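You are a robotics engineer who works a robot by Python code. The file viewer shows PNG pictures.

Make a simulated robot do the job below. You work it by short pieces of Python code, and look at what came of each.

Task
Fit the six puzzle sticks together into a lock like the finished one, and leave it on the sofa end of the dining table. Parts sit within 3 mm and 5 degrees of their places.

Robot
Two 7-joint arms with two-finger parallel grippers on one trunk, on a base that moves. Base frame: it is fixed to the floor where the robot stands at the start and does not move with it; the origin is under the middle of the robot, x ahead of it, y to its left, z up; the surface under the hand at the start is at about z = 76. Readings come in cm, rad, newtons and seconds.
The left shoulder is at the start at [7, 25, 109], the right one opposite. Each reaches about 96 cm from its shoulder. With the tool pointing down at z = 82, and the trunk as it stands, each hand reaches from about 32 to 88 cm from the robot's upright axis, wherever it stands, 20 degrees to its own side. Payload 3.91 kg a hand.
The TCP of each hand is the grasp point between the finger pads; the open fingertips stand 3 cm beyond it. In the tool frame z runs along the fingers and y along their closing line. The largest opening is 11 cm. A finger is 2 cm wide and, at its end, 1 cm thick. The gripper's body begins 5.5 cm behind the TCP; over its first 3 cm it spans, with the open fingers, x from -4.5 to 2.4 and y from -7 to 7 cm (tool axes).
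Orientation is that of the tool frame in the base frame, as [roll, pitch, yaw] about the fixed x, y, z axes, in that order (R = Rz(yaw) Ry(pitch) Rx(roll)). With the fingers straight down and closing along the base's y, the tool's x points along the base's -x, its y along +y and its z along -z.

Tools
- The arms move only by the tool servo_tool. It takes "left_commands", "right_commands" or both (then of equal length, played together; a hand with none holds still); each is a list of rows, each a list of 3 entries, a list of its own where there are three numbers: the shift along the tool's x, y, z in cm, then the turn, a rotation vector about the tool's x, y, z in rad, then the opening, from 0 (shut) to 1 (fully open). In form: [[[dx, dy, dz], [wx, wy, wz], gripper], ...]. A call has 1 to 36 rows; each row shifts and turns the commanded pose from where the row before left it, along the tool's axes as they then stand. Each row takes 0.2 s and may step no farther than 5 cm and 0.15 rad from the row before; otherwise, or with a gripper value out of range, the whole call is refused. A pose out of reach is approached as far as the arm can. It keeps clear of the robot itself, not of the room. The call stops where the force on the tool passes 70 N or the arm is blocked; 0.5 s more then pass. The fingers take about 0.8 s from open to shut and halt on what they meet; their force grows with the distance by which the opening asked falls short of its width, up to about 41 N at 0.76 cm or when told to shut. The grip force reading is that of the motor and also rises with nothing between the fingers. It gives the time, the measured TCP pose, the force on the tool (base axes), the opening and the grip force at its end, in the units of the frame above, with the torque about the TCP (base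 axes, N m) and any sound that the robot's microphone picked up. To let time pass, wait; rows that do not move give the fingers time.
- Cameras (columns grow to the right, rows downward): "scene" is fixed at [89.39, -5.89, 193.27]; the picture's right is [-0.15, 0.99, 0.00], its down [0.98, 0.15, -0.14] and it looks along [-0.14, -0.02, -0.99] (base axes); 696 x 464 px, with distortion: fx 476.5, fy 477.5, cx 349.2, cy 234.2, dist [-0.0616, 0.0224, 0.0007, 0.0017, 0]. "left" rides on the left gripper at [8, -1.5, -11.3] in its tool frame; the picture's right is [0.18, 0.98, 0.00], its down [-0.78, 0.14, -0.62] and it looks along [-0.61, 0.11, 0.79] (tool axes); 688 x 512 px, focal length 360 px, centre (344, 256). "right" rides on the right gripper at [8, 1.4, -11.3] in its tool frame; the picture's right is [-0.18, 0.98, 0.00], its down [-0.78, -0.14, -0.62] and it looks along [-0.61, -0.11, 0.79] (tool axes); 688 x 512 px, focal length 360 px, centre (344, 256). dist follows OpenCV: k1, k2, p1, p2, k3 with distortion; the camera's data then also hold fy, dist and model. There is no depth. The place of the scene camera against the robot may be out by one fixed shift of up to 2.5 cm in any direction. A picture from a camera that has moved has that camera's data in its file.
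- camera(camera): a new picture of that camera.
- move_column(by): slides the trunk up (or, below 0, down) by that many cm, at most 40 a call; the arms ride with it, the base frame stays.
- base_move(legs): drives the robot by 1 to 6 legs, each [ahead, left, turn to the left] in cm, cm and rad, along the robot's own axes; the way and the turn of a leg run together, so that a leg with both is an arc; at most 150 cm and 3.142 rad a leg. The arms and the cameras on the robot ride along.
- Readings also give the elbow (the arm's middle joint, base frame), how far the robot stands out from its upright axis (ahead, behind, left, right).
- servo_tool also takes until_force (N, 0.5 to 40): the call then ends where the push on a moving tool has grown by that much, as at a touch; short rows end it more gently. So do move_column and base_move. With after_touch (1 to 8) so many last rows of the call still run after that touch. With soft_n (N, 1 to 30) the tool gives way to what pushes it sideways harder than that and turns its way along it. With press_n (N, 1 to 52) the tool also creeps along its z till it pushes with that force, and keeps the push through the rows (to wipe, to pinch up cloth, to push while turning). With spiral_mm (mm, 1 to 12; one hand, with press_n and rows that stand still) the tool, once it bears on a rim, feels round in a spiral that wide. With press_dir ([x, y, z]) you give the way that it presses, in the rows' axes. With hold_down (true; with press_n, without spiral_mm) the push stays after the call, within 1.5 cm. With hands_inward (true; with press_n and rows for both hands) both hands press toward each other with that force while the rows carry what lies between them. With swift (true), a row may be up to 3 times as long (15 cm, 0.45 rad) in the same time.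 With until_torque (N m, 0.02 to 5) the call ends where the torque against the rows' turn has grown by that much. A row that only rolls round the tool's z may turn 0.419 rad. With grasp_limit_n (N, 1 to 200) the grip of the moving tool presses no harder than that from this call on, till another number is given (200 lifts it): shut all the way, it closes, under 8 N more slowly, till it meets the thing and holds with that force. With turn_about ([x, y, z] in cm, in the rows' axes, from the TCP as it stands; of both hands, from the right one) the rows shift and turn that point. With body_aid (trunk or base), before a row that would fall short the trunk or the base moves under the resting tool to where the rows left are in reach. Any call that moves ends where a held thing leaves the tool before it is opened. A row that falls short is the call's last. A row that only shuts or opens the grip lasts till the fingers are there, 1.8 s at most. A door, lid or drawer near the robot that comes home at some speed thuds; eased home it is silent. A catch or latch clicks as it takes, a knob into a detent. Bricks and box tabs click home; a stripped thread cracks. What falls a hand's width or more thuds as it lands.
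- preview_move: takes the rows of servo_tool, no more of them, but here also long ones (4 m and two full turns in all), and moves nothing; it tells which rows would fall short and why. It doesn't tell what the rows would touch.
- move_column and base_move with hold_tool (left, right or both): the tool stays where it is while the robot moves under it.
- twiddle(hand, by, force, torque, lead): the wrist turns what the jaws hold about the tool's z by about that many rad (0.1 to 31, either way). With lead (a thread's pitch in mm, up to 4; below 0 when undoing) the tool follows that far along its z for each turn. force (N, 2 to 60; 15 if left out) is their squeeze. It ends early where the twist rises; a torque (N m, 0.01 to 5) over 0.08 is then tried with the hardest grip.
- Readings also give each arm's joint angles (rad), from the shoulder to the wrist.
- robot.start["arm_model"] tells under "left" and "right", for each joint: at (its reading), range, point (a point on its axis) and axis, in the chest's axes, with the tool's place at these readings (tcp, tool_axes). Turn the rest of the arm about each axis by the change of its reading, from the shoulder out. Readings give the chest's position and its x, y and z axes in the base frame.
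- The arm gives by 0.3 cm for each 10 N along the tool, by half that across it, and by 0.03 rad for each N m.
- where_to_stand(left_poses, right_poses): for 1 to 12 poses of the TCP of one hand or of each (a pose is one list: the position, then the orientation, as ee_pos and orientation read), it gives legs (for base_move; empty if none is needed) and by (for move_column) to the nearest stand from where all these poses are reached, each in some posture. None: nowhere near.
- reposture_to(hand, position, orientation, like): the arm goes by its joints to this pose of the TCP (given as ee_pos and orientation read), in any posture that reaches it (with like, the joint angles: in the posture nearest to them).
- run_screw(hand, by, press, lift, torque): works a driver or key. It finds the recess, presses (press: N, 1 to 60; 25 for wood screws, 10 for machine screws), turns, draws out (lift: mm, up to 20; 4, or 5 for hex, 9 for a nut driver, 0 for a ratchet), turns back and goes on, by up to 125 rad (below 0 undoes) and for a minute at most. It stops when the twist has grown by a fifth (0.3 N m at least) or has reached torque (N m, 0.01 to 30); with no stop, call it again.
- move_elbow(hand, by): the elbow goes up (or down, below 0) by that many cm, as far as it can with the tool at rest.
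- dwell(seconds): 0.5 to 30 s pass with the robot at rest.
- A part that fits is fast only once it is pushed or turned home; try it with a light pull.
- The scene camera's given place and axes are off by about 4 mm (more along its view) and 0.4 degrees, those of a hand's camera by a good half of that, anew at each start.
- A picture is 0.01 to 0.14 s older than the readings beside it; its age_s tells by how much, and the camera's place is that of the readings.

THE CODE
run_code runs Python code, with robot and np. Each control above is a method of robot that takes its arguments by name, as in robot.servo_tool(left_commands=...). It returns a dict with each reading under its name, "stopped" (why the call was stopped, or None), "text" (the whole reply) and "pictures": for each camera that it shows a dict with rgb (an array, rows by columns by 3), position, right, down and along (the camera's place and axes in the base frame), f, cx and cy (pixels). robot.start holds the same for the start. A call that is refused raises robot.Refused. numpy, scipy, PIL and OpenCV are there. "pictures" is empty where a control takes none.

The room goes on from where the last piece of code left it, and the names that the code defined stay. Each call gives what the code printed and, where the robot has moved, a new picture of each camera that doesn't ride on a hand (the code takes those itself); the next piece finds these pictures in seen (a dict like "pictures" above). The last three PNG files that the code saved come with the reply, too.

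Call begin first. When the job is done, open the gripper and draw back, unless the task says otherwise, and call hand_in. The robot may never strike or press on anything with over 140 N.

Request:
begin()

```text
The code runs in /workdir/runs/start0.
time: 0.0
left_ee_pos: [57.27, 16.55, 106.68]
left_orientation: [-3.141, -0.002, 3.142]
left_ft_force: [0.5, -0.4, -0.4]
left_moment: [0.0, -0.04, -0.02]
left_grip_width: 11.0
left_gripper_force: 0.1
left_joint angles: [1.689, 0.639, -1.288, 1.724, -1.417, 1.902, -2.016]
left_elbow: [40.04, 47.09, 113.47]
right_ee_pos: [58.68, -31.12, 109.85]
right_orientation: [3.142, -0.002, -3.141]
right_ft_force: [1.5, 0.2, -0.5]
right_moment: [-0.02, -0.01, 0.0]
right_grip_width: 11.0
right_gripper_force: 0.0
right_joint angles: [1.695, 0.864, -1.213, 1.646, -1.449, 2.012, -2.316]
right_elbow: [34.19, -54.24, 113.32]
trunk travel left (down, up): [-52.5, 41.5]
robot x, y, heading: [0.18, -0.09, 0.003]
stands out: [64.5, 29.0, 55.2, 62.5]
chest position: [0.51, 0.02, 109.0]
chest axes: [[1.0, 0.0, -0.0042], [0.0, 1.0, 0.0004], [0.0042, -0.0004, 1.0]]
at 0 s; pictures: scene
```

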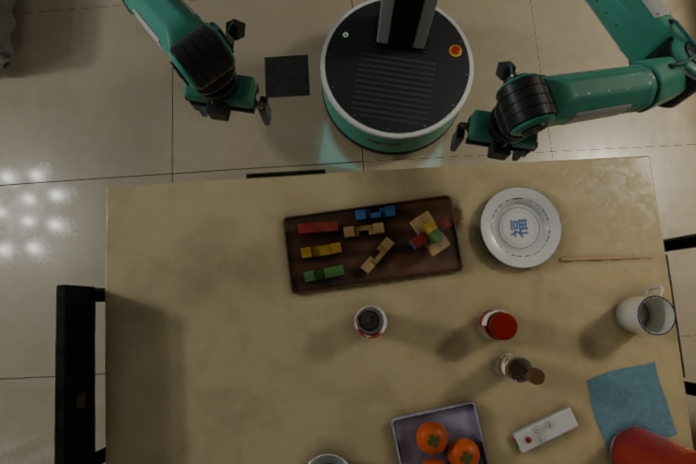

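```python
import os, json, cv2
from PIL import Image
print(os.getcwd(), os.listdir('.'))
s=robot.start
for k,v in s.items():
    if k!='pictures': print(k, v if k!='text' else '')
for k,v in s['pictures'].items():
    print(k,{a:b for a,b in v.items() if a!='rgb'})
def save(p,name,scale=1):
    im=p['rgb'] if isinstance(p,dict) else p
    if scale!=1: im=cv2.resize(im,None,fx=scale,fy=scale,interpolation=cv2.INTER_CUBIC)
    Image.fromarray(im).save(name)
sc=s['pictures']['scene']
save(sc['rgb'][180:310,270:480],'a.png',5)
L=robot.camera(camera='left');R=robot.camera(camera='right')
print(L['text'])
save(L['pictures']['left'],'l.png');save(R['pictures']['right'],'r.png')
```

```text
/workdir/runs/start0 ['now.json', '.link', '.new', '.mark', '.shown', 'printed.txt', 'pics']
stopped None
text 
time 0.0
left_ee_pos [57.27, 16.55, 106.68]
left_orientation [-3.141, -0.002, 3.142]
left_ft_force [0.5, -0.4, -0.4]
left_moment [0.0, -0.04, -0.02]
left_grip_width 11.0
left_gripper_force 0.1
left_joint angles [1.689, 0.639, -1.288, 1.724, -1.417, 1.902, -2.016]
left_elbow [40.04, 47.09, 113.47]
right_ee_pos [58.68, -31.12, 109.85]
right_orientation [3.142, -0.002, -3.141]
right_ft_force [1.5, 0.2, -0.5]
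right_moment [-0.02, -0.01, 0.0]
right_grip_width 11.0
right_gripper_force 0.0
right_joint angles [1.695, 0.864, -1.213, 1.646, -1.449, 2.012, -2.316]
right_elbow [34.19, -54.24, 113.32]
trunk travel left (down, up) [-52.5, 41.5]
robot x, y, heading [0.18, -0.09, 0.003]
stands out [64.5, 29.0, 55.2, 62.5]
chest position [0.51, 0.02, 109.0]
chest axes [[1.0, 0.0, -0.0042], [0.0, 1.0, 0.0004], [0.0042, -0.0004, 1.0]]
arm_model {'left': {'at': [1.68948, 0.63862, -1.28735, 1.72491, -1.41773, 1.90223, -2.01551], 'range': [[-1.15192, 2.96706], [-0.40143, 2.56563], [-2.56563, 2.56563], [0.03491, 2.51327], [-2.86234, 2.86234], [-2.00713, 2.00713], [-3.00197, 3.00197]], 'point': [[6.55, 17.49, 0.05], [6.55, 25.05, 0.05], [16.11, 32.2, 1.23], [39.49, 47.35, 4.67], [46.02, 38.19, 8.86], [56.21, 16.72, 17.13], [56.25, 16.72, 11.63]], 'axis': [[0.0, -1.0, 0.0004], [-0.1225, 0.0004, 0.9925], [-0.7969, -0.5961, -0.0981], [0.283, -0.225, -0.9324], [-0.405, 0.8532, -0.3288], [0.9024, 0.4308, 0.0064], [-0.0073, 0.0004, 1.0]], 'slides': [False, False, False, False, False, False, False], 'tcp': [56.35, 16.72, -1.86], 'tool_axes': [[-1.0, -0.0006, -0.0073], [-0.0006, 1.0, -0.0004], [0.0073, -0.0004, -1.0]]}, 'right': {'at': [1.69524, 0.86324, -1.21318, 1.64567, -1.44793, 2.01167, -2.31675], 'range': [[-1.15192, 2.96706], [-0.40143, 2.56563], [-2.56563, 2.56563], [0.03491, 2.51327], [-2.86234, 2.86234], [-2.00713, 2.00713], [-3.00197, 3.00197]], 'point': [[6.55, -17.39, 0.07], [6.55, -24.95, 0.07], [14.28, -34.07, 1.08], [33.65, -54.13, 4.3], [42.27, -47.69, 9.63], [57.64, -30.98, 20.47], [57.68, -30.98, 14.97]], 'axis': [[0.0, -1.0, 0.0004], [0.1283, -0.0004, -0.9917], [0.6446, -0.7599, 0.0837], [-0.384, -0.2272, 0.8949], [0.611, 0.6642, 0.4308], [-0.7341, 0.679, -0.0057], [0.0073, -0.0005,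 -1.0]], 'slides': [False, False, False, False, False, False, False], 'tcp': [57.78, -30.99, 1.47], 'tool_axes': [[-1.0, 0.0004, -0.0073], [0.0004, 1.0, -0.0005], [0.0073, -0.0005, -1.0]]}}
scene {'position': array([ 89.39,  -5.89, 193.27]), 'right': array([-0.1519,  0.9884,  0.    ]), 'down': array([ 0.9785,  0.1504, -0.1414]), 'along': array([-0.1398, -0.0215, -0.9899]), 'f': 476.5, 'cx': 349.2, 'cy': 234.2, 'fy': 477.5, 'dist': array([-0.0616,  0.0224,  0.0007,  0.0017,  0.    ]), 'model': 'radial', 'age_s': 0.039}
right {'position': array([ 50.7 , -29.56, 121.23]), 'right': array([0.178 , 0.984 , 0.0013]), 'down': array([ 0.7762, -0.1412,  0.6146]), 'along': array([ 0.6049, -0.1085, -0.7889]), 'f': 359.6, 'cx': 344.0, 'cy': 256.0, 'age_s': 0.032}
left {'position': array([ 49.16,  15.11, 117.9 ]), 'right': array([-1.798e-01,  9.837e-01,  9.000e-04]), 'down': array([0.7762, 0.1414, 0.6144]), 'along': array([ 0.6043,  0.1111, -0.7889]), 'f': 359.6, 'cx': 344.0, 'cy': 256.0, 'age_s': 0.039}
taken
at 0 s; pictures: a.png, l.png, r.png
```

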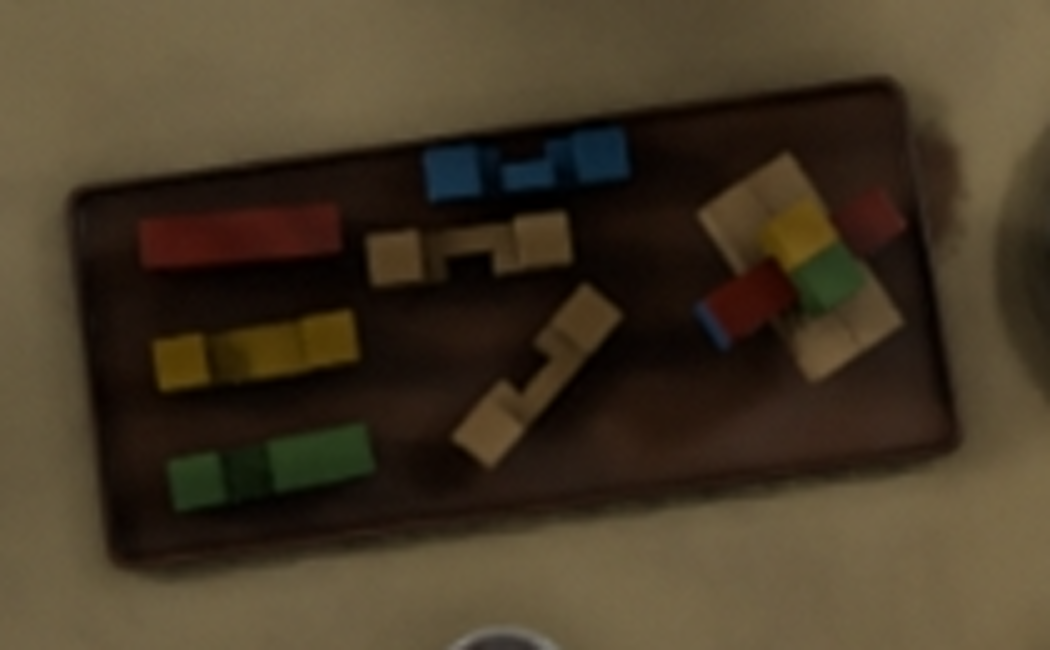

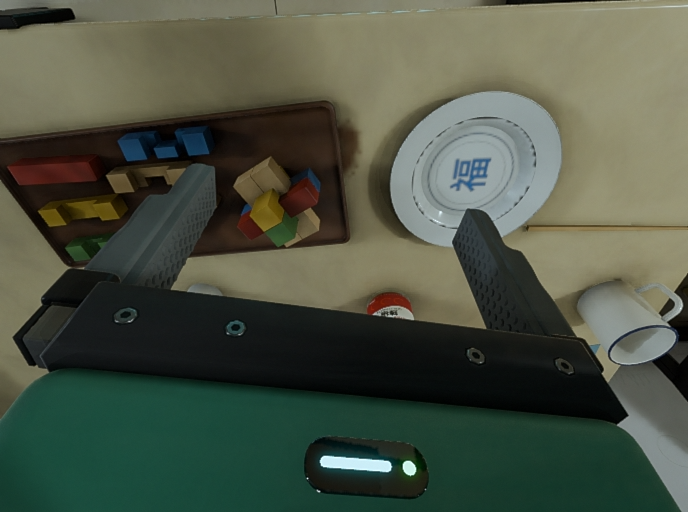

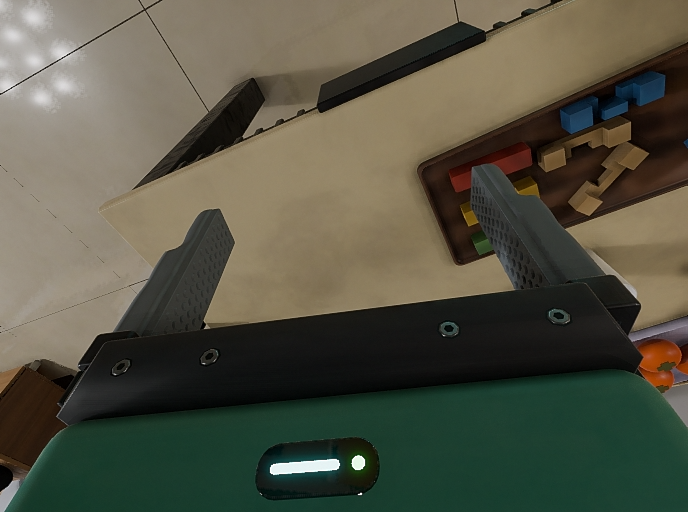

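```python
helpers = r'''
import numpy as np, cv2, time, pickle
from PIL import Image
from scipy.spatial.transform import Rotation as Rot
np.set_printoptions(precision=3,suppress=True,linewidth=160)
def rpy2R(o): return Rot.from_euler('xyz',o).as_matrix()
def R2rpy(R): return Rot.from_matrix(R).as_euler('xyz')
def rv(v): return Rot.from_rotvec(np.asarray(v,float)).as_matrix()
def Rz(a): return rv([0,0,a])
def Ry(a): return rv([0,a,0])
def Rx(a): return rv([a,0,0])
def unit(v): v=np.asarray(v,float); return v/np.linalg.norm(v)
DOWN=np.diag([-1.,1,-1])
def save(p,name,scale=1,gain=1):
    im=p['rgb'] if isinstance(p,dict) else p
    if gain!=1: im=(255*(im/255.)**(1/gain)).astype(np.uint8)
    if scale!=1: im=cv2.resize(im,None,fx=scale,fy=scale,interpolation=cv2.INTER_CUBIC)
    Image.fromarray(im).save(name)
def camR(p): return np.array([p['right'],p['down'],p['along']]).T
def camK(p): return np.array([[p['f'],0,p['cx']],[0,p.get('fy',p['f']),p['cy']],[0,0,1.]])
def proj(p,X):
    X=np.atleast_2d(np.asarray(X,float))
    c=(X-p['position'])@camR(p)
    if 'dist' in p:
        u,_=cv2.projectPoints(c,np.zeros(3),np.zeros(3),camK(p),np.array(p['dist'])); return u[:,0]
    return np.c_[p['cx']+p['f']*c[:,0]/c[:,2],p['cy']+p.get('fy',p['f'])*c[:,1]/c[:,2]]
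def ray(p,u):
    u=np.asarray(u,float)
    if 'dist' in p:
        n=cv2.undistortPoints(u.reshape(1,1,2),camK(p),np.array(p['dist']))[0,0]
    else: n=np.array([(u[0]-p['cx'])/p['f'],(u[1]-p['cy'])/p.get('fy',p['f'])])
    return camR(p)@np.r_[n,1]
def onz(p,u,z):
    d=ray(p,u); return p['position']+d*(z-p['position'][2])/d[2]
'''
open('h.py','w').write(helpers); exec(helpers)
for n,u in dict(tl=(107,187),tr=(650,156),bl=(107,463),red=(318,228),yel=(321,251),green=(324,274),blue=(375,213),w1=(363,230),w2=(377,255),lock=(430,233),tray0=(284,218),tray1=(451,196),tray2=(462,269),tray3=(292,294),can=(370,321),jar=(498,324),bot=(515,368)).items():
    print(n,onz(sc,u,76),onz(sc,u,79))
print(open('now.json').read()[:500]); print(os.listdir('pics'))
```

```text
tl [ 70.185 -71.803  76.   ] [ 70.676 -70.117  79.   ]
tr [40.646 65.698 76.   ] [41.893 63.866 79.   ]
bl [136.005 -57.323  76.   ] [134.813 -56.007  79.   ]
red [ 72.47 -16.36  76.  ] [ 72.903 -16.092  79.   ]
yel [ 78.031 -14.699  76.   ] [ 78.322 -14.474  79.   ]
green [ 83.519 -13.064  76.   ] [ 83.669 -12.881  79.   ]
blue [66.561 -2.869 76.   ] [67.145 -2.946 79.   ]
w1 [71.265 -5.202 76.   ] [71.729 -5.22  79.   ]
w2 [76.906 -0.861 76.   ] [77.225 -0.99  79.   ]
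lock [69.473 11.397 76.   ] [69.983 10.955 79.   ]
tray0 [ 71.266 -25.19   76.   ] [ 71.73  -24.696  79.   ]
tray1 [59.33  15.447 76.   ] [60.099 14.901 79.   ]
tray2 [77.153 20.375 76.   ] [77.466 19.703 79.   ]
tray3 [ 89.536 -20.039  76.   ] [ 89.533 -19.677  79.   ]
can [93.053 -0.227 76.   ] [92.959 -0.372 79.   ]
jar [89.116 30.724 76.   ] [89.123 29.787 79.   ]
bot [98.918 36.023 76.   ] [98.675 34.951 79.   ]
{"scene": "pics/001_scene"}
['001_scene.png', '002_left.png', '000_scene.png', '000_left.json', '003_right.png', '000_left.png', '000_scene.json', '000_right.png', '002_left.json', '003_right.json', '001_scene.json', '000_right.json']
at 0 s; pictures: none, as the robot has not moved
```

```python
helpers2 = r'''
ST={'r':robot.start} if 'ST' not in globals() else ST
GR={'left':1.0,'right':1.0} if 'GR' not in globals() else GR
def upd(r):
    if 'left_ee_pos' in r: ST['r']=r
    return r
def pose(h):
    r=ST['r']; return np.array(r[h+'_ee_pos'],float),rpy2R(r[h+'_orientation'])
def rep(r=None,hs=('left','right')):
    r=r or ST['r']
    if r.get('stopped'): print('STOPPED:',r['stopped'])
    for h in hs:
        print(h,'p',r[h+'_ee_pos'],'o',r[h+'_orientation'],'F',r[h+'_ft_force'],'M',r[h+'_moment'],'w',r[h+'_grip_width'],'gf',r[h+'_gripper_force'])
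    for k in r:
        if 'sound' in k or 'heard' in k: print(k,r[k])
def mkrows(p0,R0,p1,R1,g,step=3.,ang=0.12,n=None):
    d=np.asarray(p1,float)-p0; w=Rot.from_matrix(R0.T@R1).as_rotvec()
    if n is None: n=int(max(1,np.ceil(np.linalg.norm(d)/step),np.ceil(np.linalg.norm(w)/ang)))
    rows=[];Rc=R0.copy()
    for i in range(n):
        rows.append([(Rc.T@d/n).tolist(),(w/n).tolist(),float(g)]); Rc=Rc@rv(w/n)
    return rows
def run(h,rows,**kw):
    for i in range(0,len(rows),36):
        r=upd(robot.servo_tool(**{h+'_commands':rows[i:i+36]},**kw))
        if r['stopped']: print('STOP',r['stopped']); break
    return r
def go(h,p=None,R=None,g=None,step=3.,ang=0.12,**kw):
    p0,R0=pose(h)
    if g is not None: GR[h]=g
    return run(h,mkrows(p0,R0,p0 if p is None else p,R0 if R is None else R,GR[h],step,ang),**kw)
def prev(h,p,R):
    p0,R0=pose(h)
    r=robot.preview_move(**{h+'_commands':mkrows(p0,R0,p,R,GR[h],5,0.15)[:36]}); return r['text']
PICS={} if 'PICS' not in globals() else PICS
def cam(c,name=None):
    r=robot.camera(camera=c); p=r['pictures'][c]
    if c!='scene': p['tcp']=pose(c)
    if name: PICS[name]=p; pickle.dump(p,open('p_'+name+'.pk','wb'))
    return p
'''
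open('h2.py','w').write(helpers2); exec(helpers2)
p,R=pose('right')
Rt=Rx(-1.0)@DOWN
print(Rt[:,2])
print(prev('right',[55,-45,118],Rt))
r=go('right',[55,-45,118],Rt); print(r['text'])
save(cam('right'),'r.png')
```

```text
[ 0.    -0.841 -0.54 ]
every row is in reach
time: 2.9
left_ee_pos: [57.27, 16.55, 106.68]
left_orientation: [3.14, -0.002, 3.142]
left_ft_force: [-0.1, -0.2, -0.5]
left_moment: [0.0, 0.02, 0.0]
left_grip_width: 11.0
left_gripper_force: 0.0
left_joint angles: [1.688, 0.639, -1.288, 1.724, -1.417, 1.902, -2.016]
left_elbow: [40.04, 47.09, 113.47]
right_ee_pos: [54.86, -44.81, 118.2]
right_orientation: [-2.146, -0.002, 3.141]
right_ft_force: [0.1, -0.2, 0.1]
right_moment: [-0.03, -0.03, 0.03]
right_grip_width: 11.0
right_gripper_force: 0.0
right_joint angles: [2.559, 0.738, -2.41, 1.785, -1.726, 2.019, -2.578]
right_elbow: [24.82, -50.91, 133.83]
right joints allow a turn about the tool's z of: [5.585, -0.349]
trunk travel left (down, up): [-52.5, 41.5]
robot x, y, heading: [0.18, -0.09, 0.003]
stands out: [62.5, 29.0, 55.2, 59.7]
chest position: [0.48, 0.03, 109.05]
chest axes: [[1.0, 0.0, -0.0039], [0.0, 1.0, 0.0004], [0.0039, -0.0004, 1.0]]
at 3 s; pictures: scene, r.png
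```

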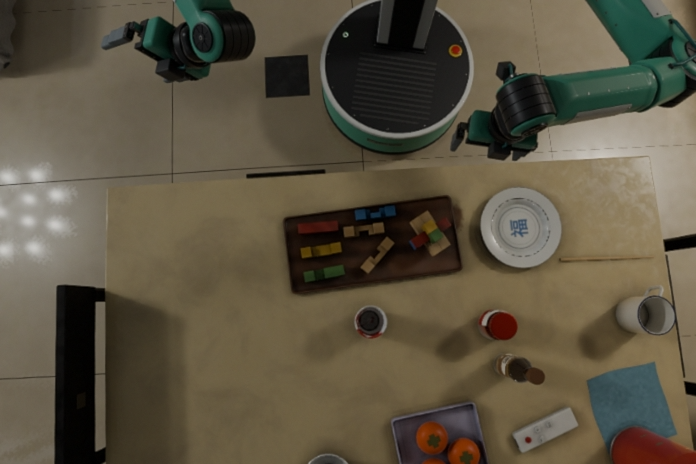

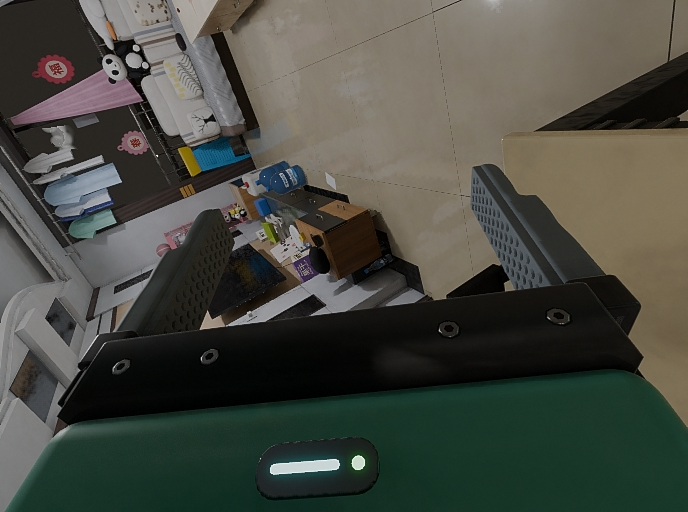

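```python
helpers3=r'''
CAMT={}
def calib_cam(h,p):
    P,R=p['tcp']; return R.T@(p['position']-P), R.T@camR(p)
def lookpose(h,T,d,R,px=(344,150)):
    c,Rc=CAMT[h]
    v=unit(Rc@np.array([(px[0]-344)/359.6,(px[1]-256)/359.6,1]))
    return np.asarray(T,float)-R@(c+v*d)
'''
open('h3.py','w').write(helpers3); exec(helpers3)
for h in('left','right'): CAMT[h]=calib_cam(h,cam(h)); print(CAMT[h])
R=Rz(0.2+0.18)@DOWN
R=Rz(0.38)@DOWN
go('right',[60,-25,105],R)
P=lookpose('right',[76,-12,78.5],25,R); print(P)
go('right',P,R); rep()
save(cam('right','s1'),'r.png',2,1.4)
```

```text
(array([  8.113,  -1.419, -11.216]), array([[ 0.179, -0.776, -0.605],
       [ 0.984,  0.142,  0.11 ],
       [ 0.   , -0.615,  0.788]]))
(array([  7.986,   1.338, -11.354]), array([[-0.179, -0.774, -0.607],
       [ 0.984, -0.142, -0.109],
       [-0.001, -0.617,  0.787]]))
[ 74.883 -12.145  90.383]
left p [57.15, 16.69, 106.62] o [-3.141, -0.002, 3.142] F [-1.3, 0.9, 0.2] M [0.0, 0.0, 0.0] w 11.0 gf 0.0
right p [74.87, -11.9, 90.42] o [3.13, 0.0, -2.769] F [-0.3, 0.0, -0.8] M [0.0, 0.0, 0.03] w 11.0 gf 0.0
at 8 s; pictures: scene, r.png
```

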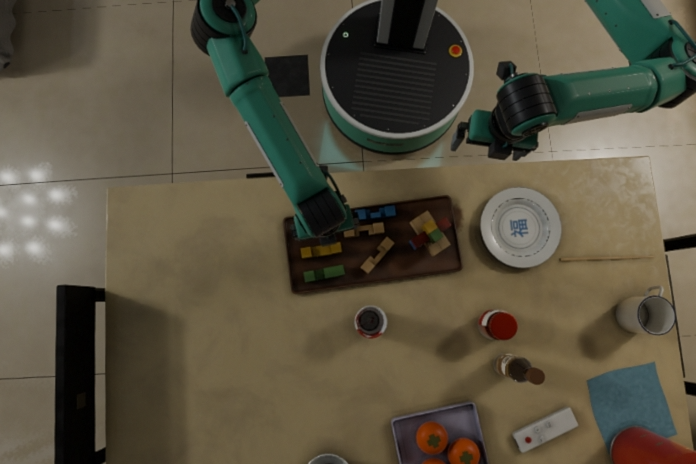

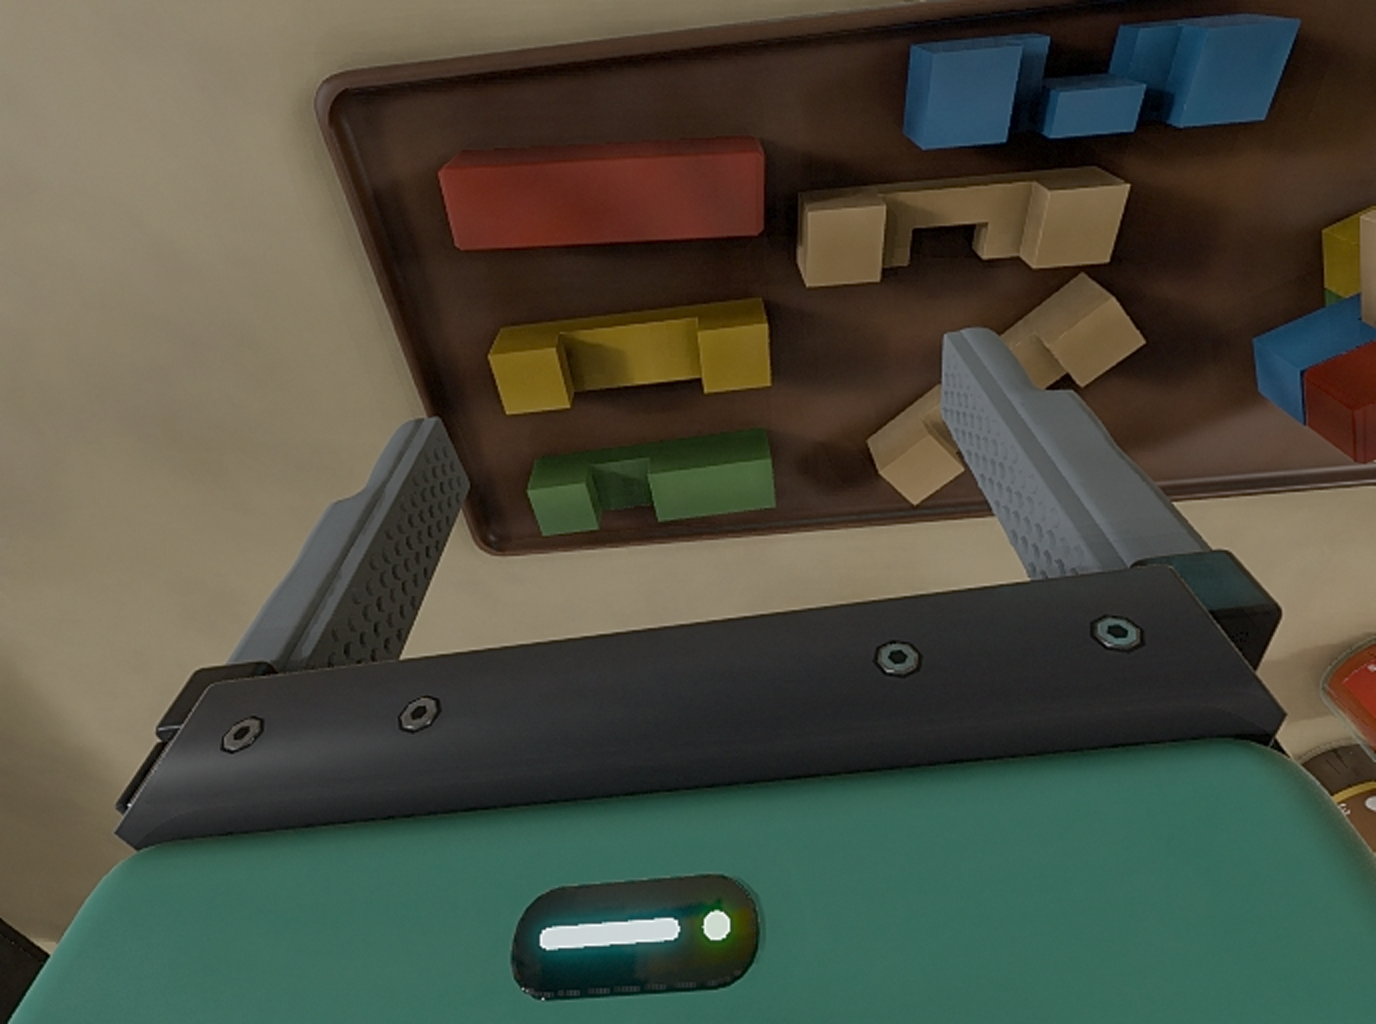

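```python
def crop(p,c,hw,hh,scale=4,gain=1.5):
    im=p['rgb']; x0=int(max(0,c[0]-hw)); y0=int(max(0,c[1]-hh))
    im=im[y0:int(c[1]+hh),x0:int(c[0]+hw)]
    im=(255*(im/255.)**(1/gain)).astype(np.uint8)
    return cv2.resize(im,None,fx=scale,fy=scale,interpolation=cv2.INTER_CUBIC)
R=Rz(0.2)@DOWN
P=lookpose('right',[71,-4,78.5],24,R);print(P)
go('right',P,R); save(cam('right','s2')['rgb'][:300],'a.png',2,1.5)
R=Rz(0.2)@Ry(0.5)@DOWN
P=lookpose('right',[72,-6,78.5],25,R);print(P, R[:,2]); print(prev('right',P,R))
go('right',P,R); save(cam('right','s3')['rgb'][:300],'b.png',2,1.5)
P=lookpose('right',[80,-14,78.5],23,R);print(P, R[:,2]); print(prev('right',P,R))
go('right',P,R); save(cam('right','s4')['rgb'][:300],'c.png',2,1.5)
rep()
```

```text
[70.244 -3.934 89.454]
[76.59  -4.784 89.452] [-0.47  -0.095 -0.878]
right hand would fall short: row 4 (row 4: the arm is stretched; short by 1.6 cm and 0.122 rad; no clear posture reaches the last pose from here; it does with the base 20.0 cm ahead and 0.0 to the left; with body_aid the robot looks for a place from which the rows are in reach)
[ 84.367 -12.962  87.472] [-0.47  -0.095 -0.878]
right hand would fall short: row 1, 2, 3 (row 1: joint 7 at its end (1 is at the shoulder); short by 4.2 cm and 0.052 rad; no clear posture reaches the last pose from here; it does with the base 20.0 cm ahead and 0.0 to the left; with body_aid the robot looks for a place from which the rows are in reach)
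left p [57.07, 16.74, 106.48] o [-3.141, -0.002, 3.142] F [-0.1, -0.5, -0.1] M [0.02, -0.04, -0.03] w 11.0 gf 0.0
right p [75.06, -4.61, 89.44] o [-3.137, -0.351, -2.939] F [0.0, 0.4, 0.1] M [-0.03, 0.0, -0.02] w 11.0 gf 0.1
at 12 s; pictures: scene, a.png, b.png, c.png
```

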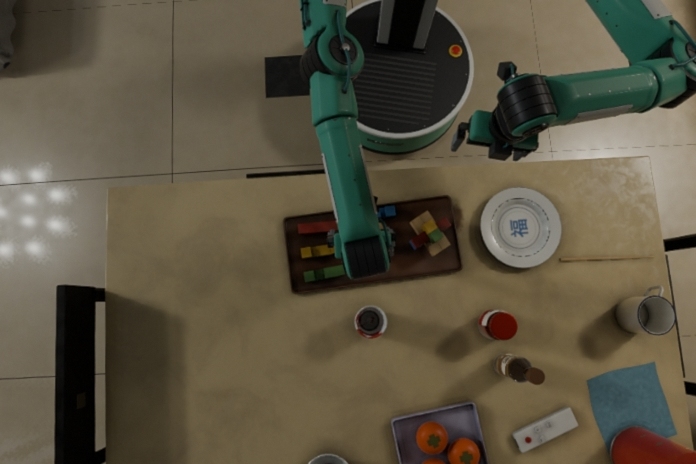

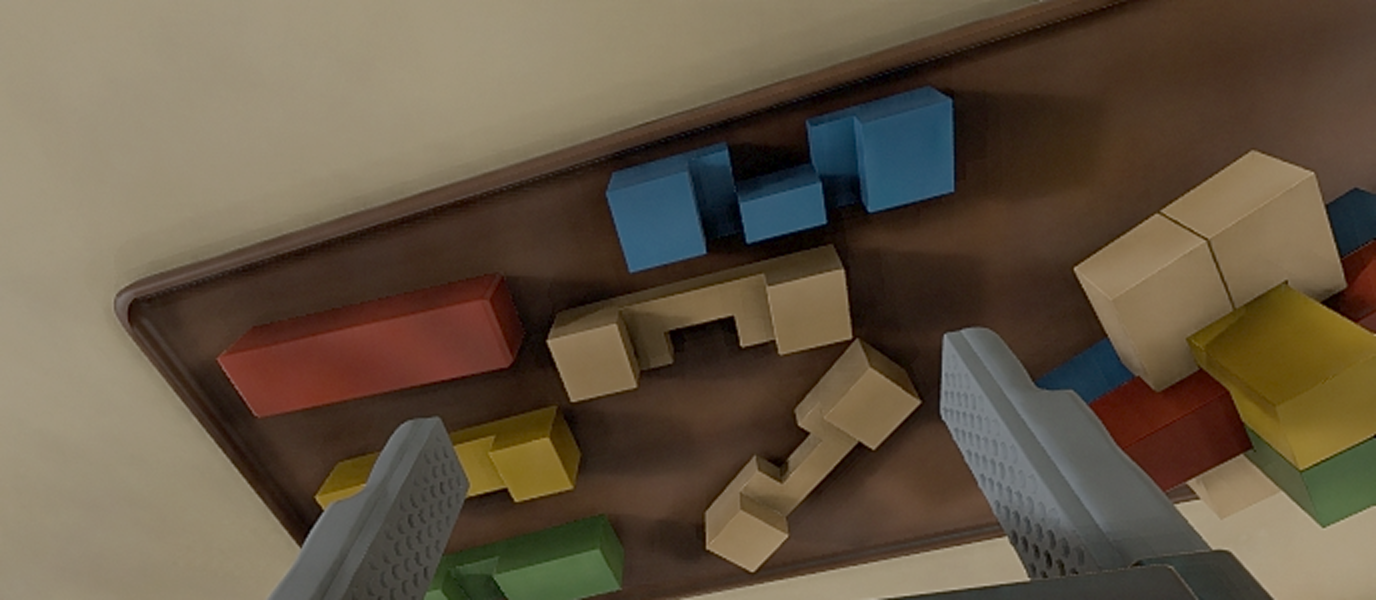

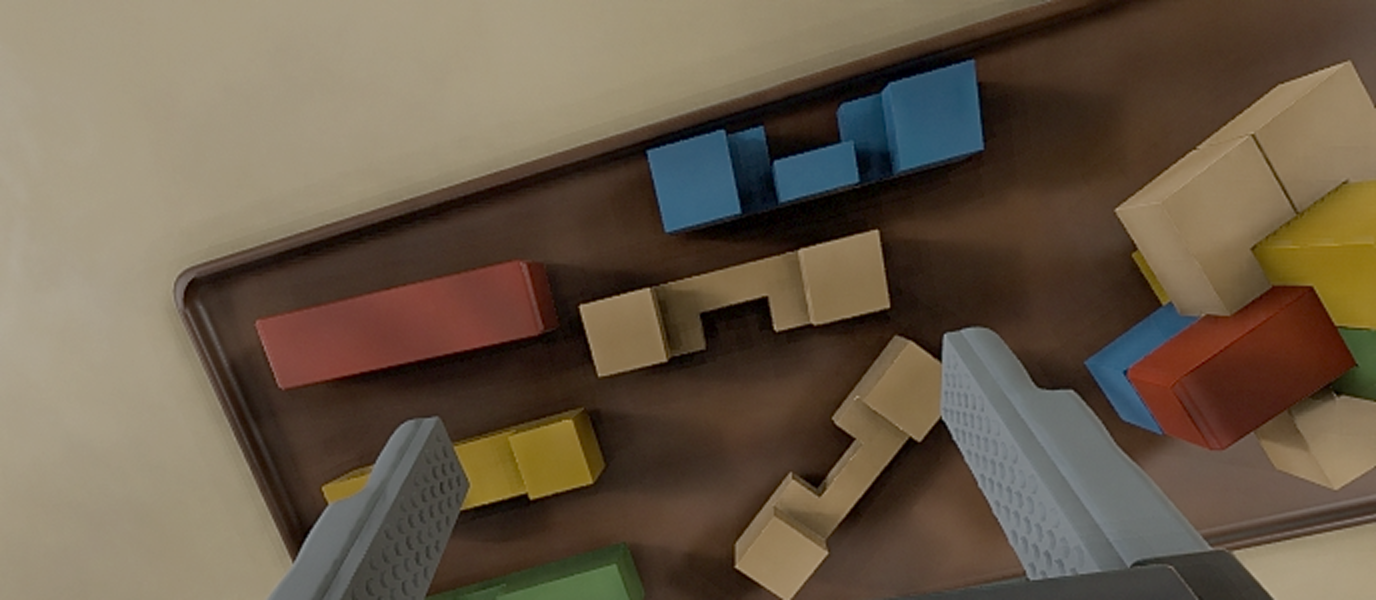

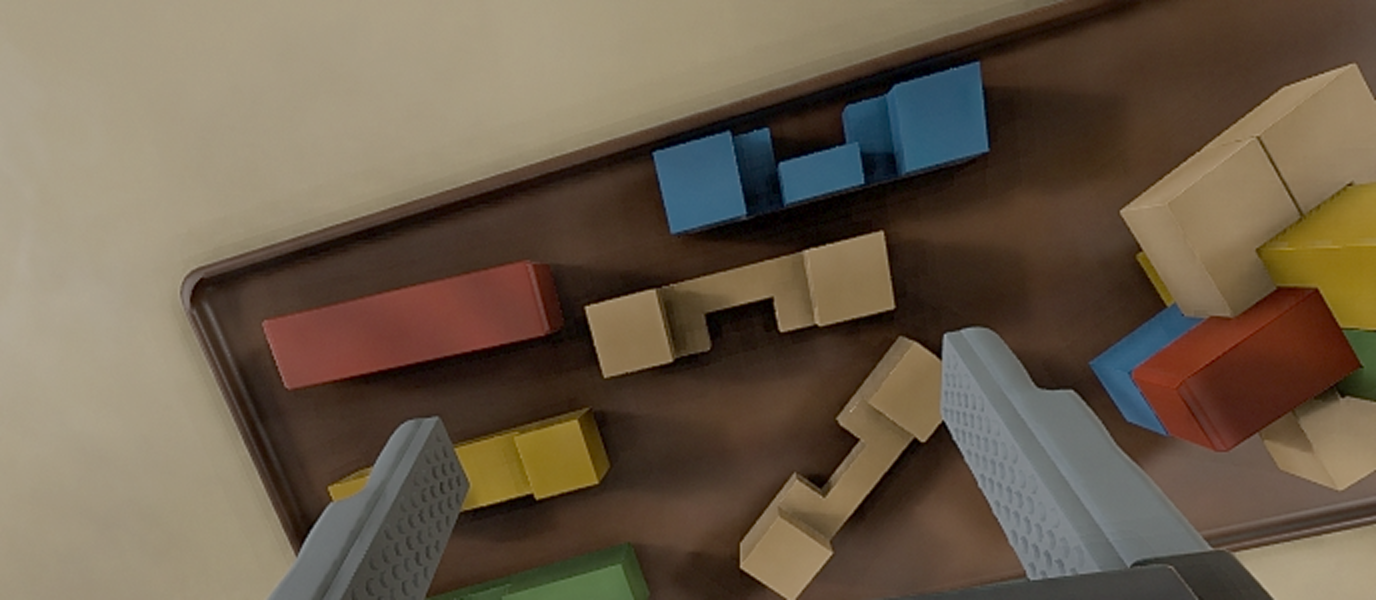

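```python
helpers4=r'''
def sgo(h,p=None,R=None,g=None,**kw):
    p0,R0=pose(h)
    t=prev(h,p0 if p is None else p,R0 if R is None else R)
    if 'every row is in reach' not in t: raise RuntimeError(t)
    r=go(h,p,R,g,**kw)
    if r['stopped'] and 'until_force' not in kw: raise RuntimeError(r['stopped'])
    return r
def jq(h): return np.array(ST['r'][h+'_joint angles'])
'''
open('h4.py','w').write(helpers4); exec(helpers4)
print(jq('right'))
sgo('right',[70,-8,96],Rz(0.2)@DOWN); print(jq('right'))
R=Rz(1.2)@DOWN
P=lookpose('right',[78,-12,78.5],25,R);print(P)
sgo('right',P+[0,0,3],R);sgo('right',P,R); save(cam('right','s5')['rgb'][:300],'a.png',2,1.5);print(jq('right'))
P=lookpose('right',[72,-3,78.5],26,R);print(P)
sgo('right',P,R); save(cam('right','s6')['rgb'][:300],'b.png',2,1.5)
P=lookpose('right',[70,10,82],28,R);print(P)
sgo('right',pose('right')[0]+[0,0,6],R)
sgo('right',[60,-5,97],R); save(cam('right','s7')['rgb'][:300],'c.png',2,1.5)
rep()
```

```text
[ 1.595 -0.208 -2.039  0.182 -1.047  1.854 -2.969]
[ 1.92   0.284 -2.     1.251 -1.152  1.384 -2.482]
[ 77.344 -12.915  90.383]
Traceback (most recent call last):
  File "code6", line 17, in <module>
    sgo('right',P+[0,0,3],R);sgo('right',P,R); save(cam('right','s5')['rgb'][:300],'a.png',2,1.5);print(jq('right'))
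    ~~~^^^^^^^^^^^^^^^^^^^^^
RuntimeError: right hand would fall short: row 4, 5, 6, 7 (row 4: joint 7 at its end (1 is at the shoulder); short by 1.1 cm and 0.122 rad; another posture of the arm reaches the last pose; with body_aid the robot looks for a place from which the rows are in reach)
at 14 s; pictures: scene
```

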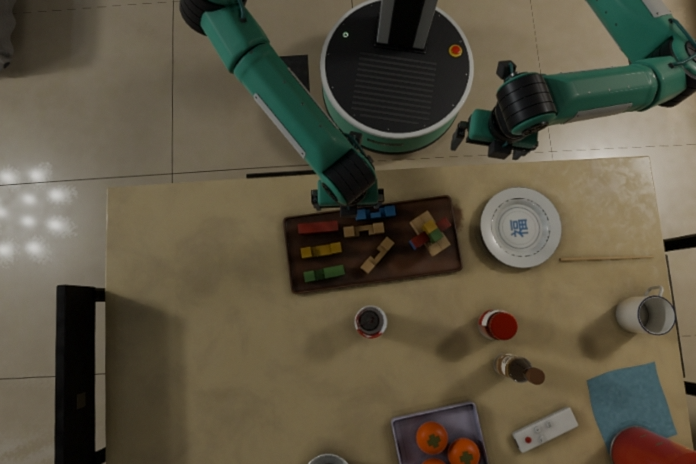

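```python
R=Rz(-1.2)@DOWN
sgo('right',[72,-10,97],R)
P=lookpose('right',[78,-13,78.5],25,R);print(P)
sgo('right',P,R); save(cam('right','s5')['rgb'][:300],'a.png',2,1.5);print(jq('right'))
R=Rz(-2.8)@DOWN
P=lookpose('right',[78,-13,78.5],25,R);print(P)
sgo('right',P,R); save(cam('right','s6')['rgb'][:300],'b.png',2,1.5);print(jq('right'))
P=lookpose('right',[71,-1,78.5],29,R);print(P)
sgo('right',P,R); save(cam('right','s7')['rgb'][:300],'c.png',2,1.5);print(jq('right'))
rep()
```

```text
[ 77.865 -11.882  90.383]
[ 1.81   0.168 -2.143  0.873 -1.037  1.333 -1.372]
[ 79.122 -12.898  90.383]
[ 1.803  0.143 -2.199  0.789 -0.976  1.339  0.164]
[73.577 -0.655 94.101]
[ 1.892  0.017 -2.145  0.934 -0.965  1.342  0.41 ]
left p [57.27, 16.75, 106.51] o [-3.141, -0.002, 3.142] F [0.0, 0.8, 0.7] M [0.03, 0.01, -0.01] w 11.0 gf 0.0
right p [73.53, -0.47, 93.91] o [-3.141, 0.002, 0.34] F [0.2, -0.1, -0.1] M [-0.02, -0.02, 0.02] w 11.0 gf 0.0
at 23 s; pictures: scene, a.png, b.png, c.png
```

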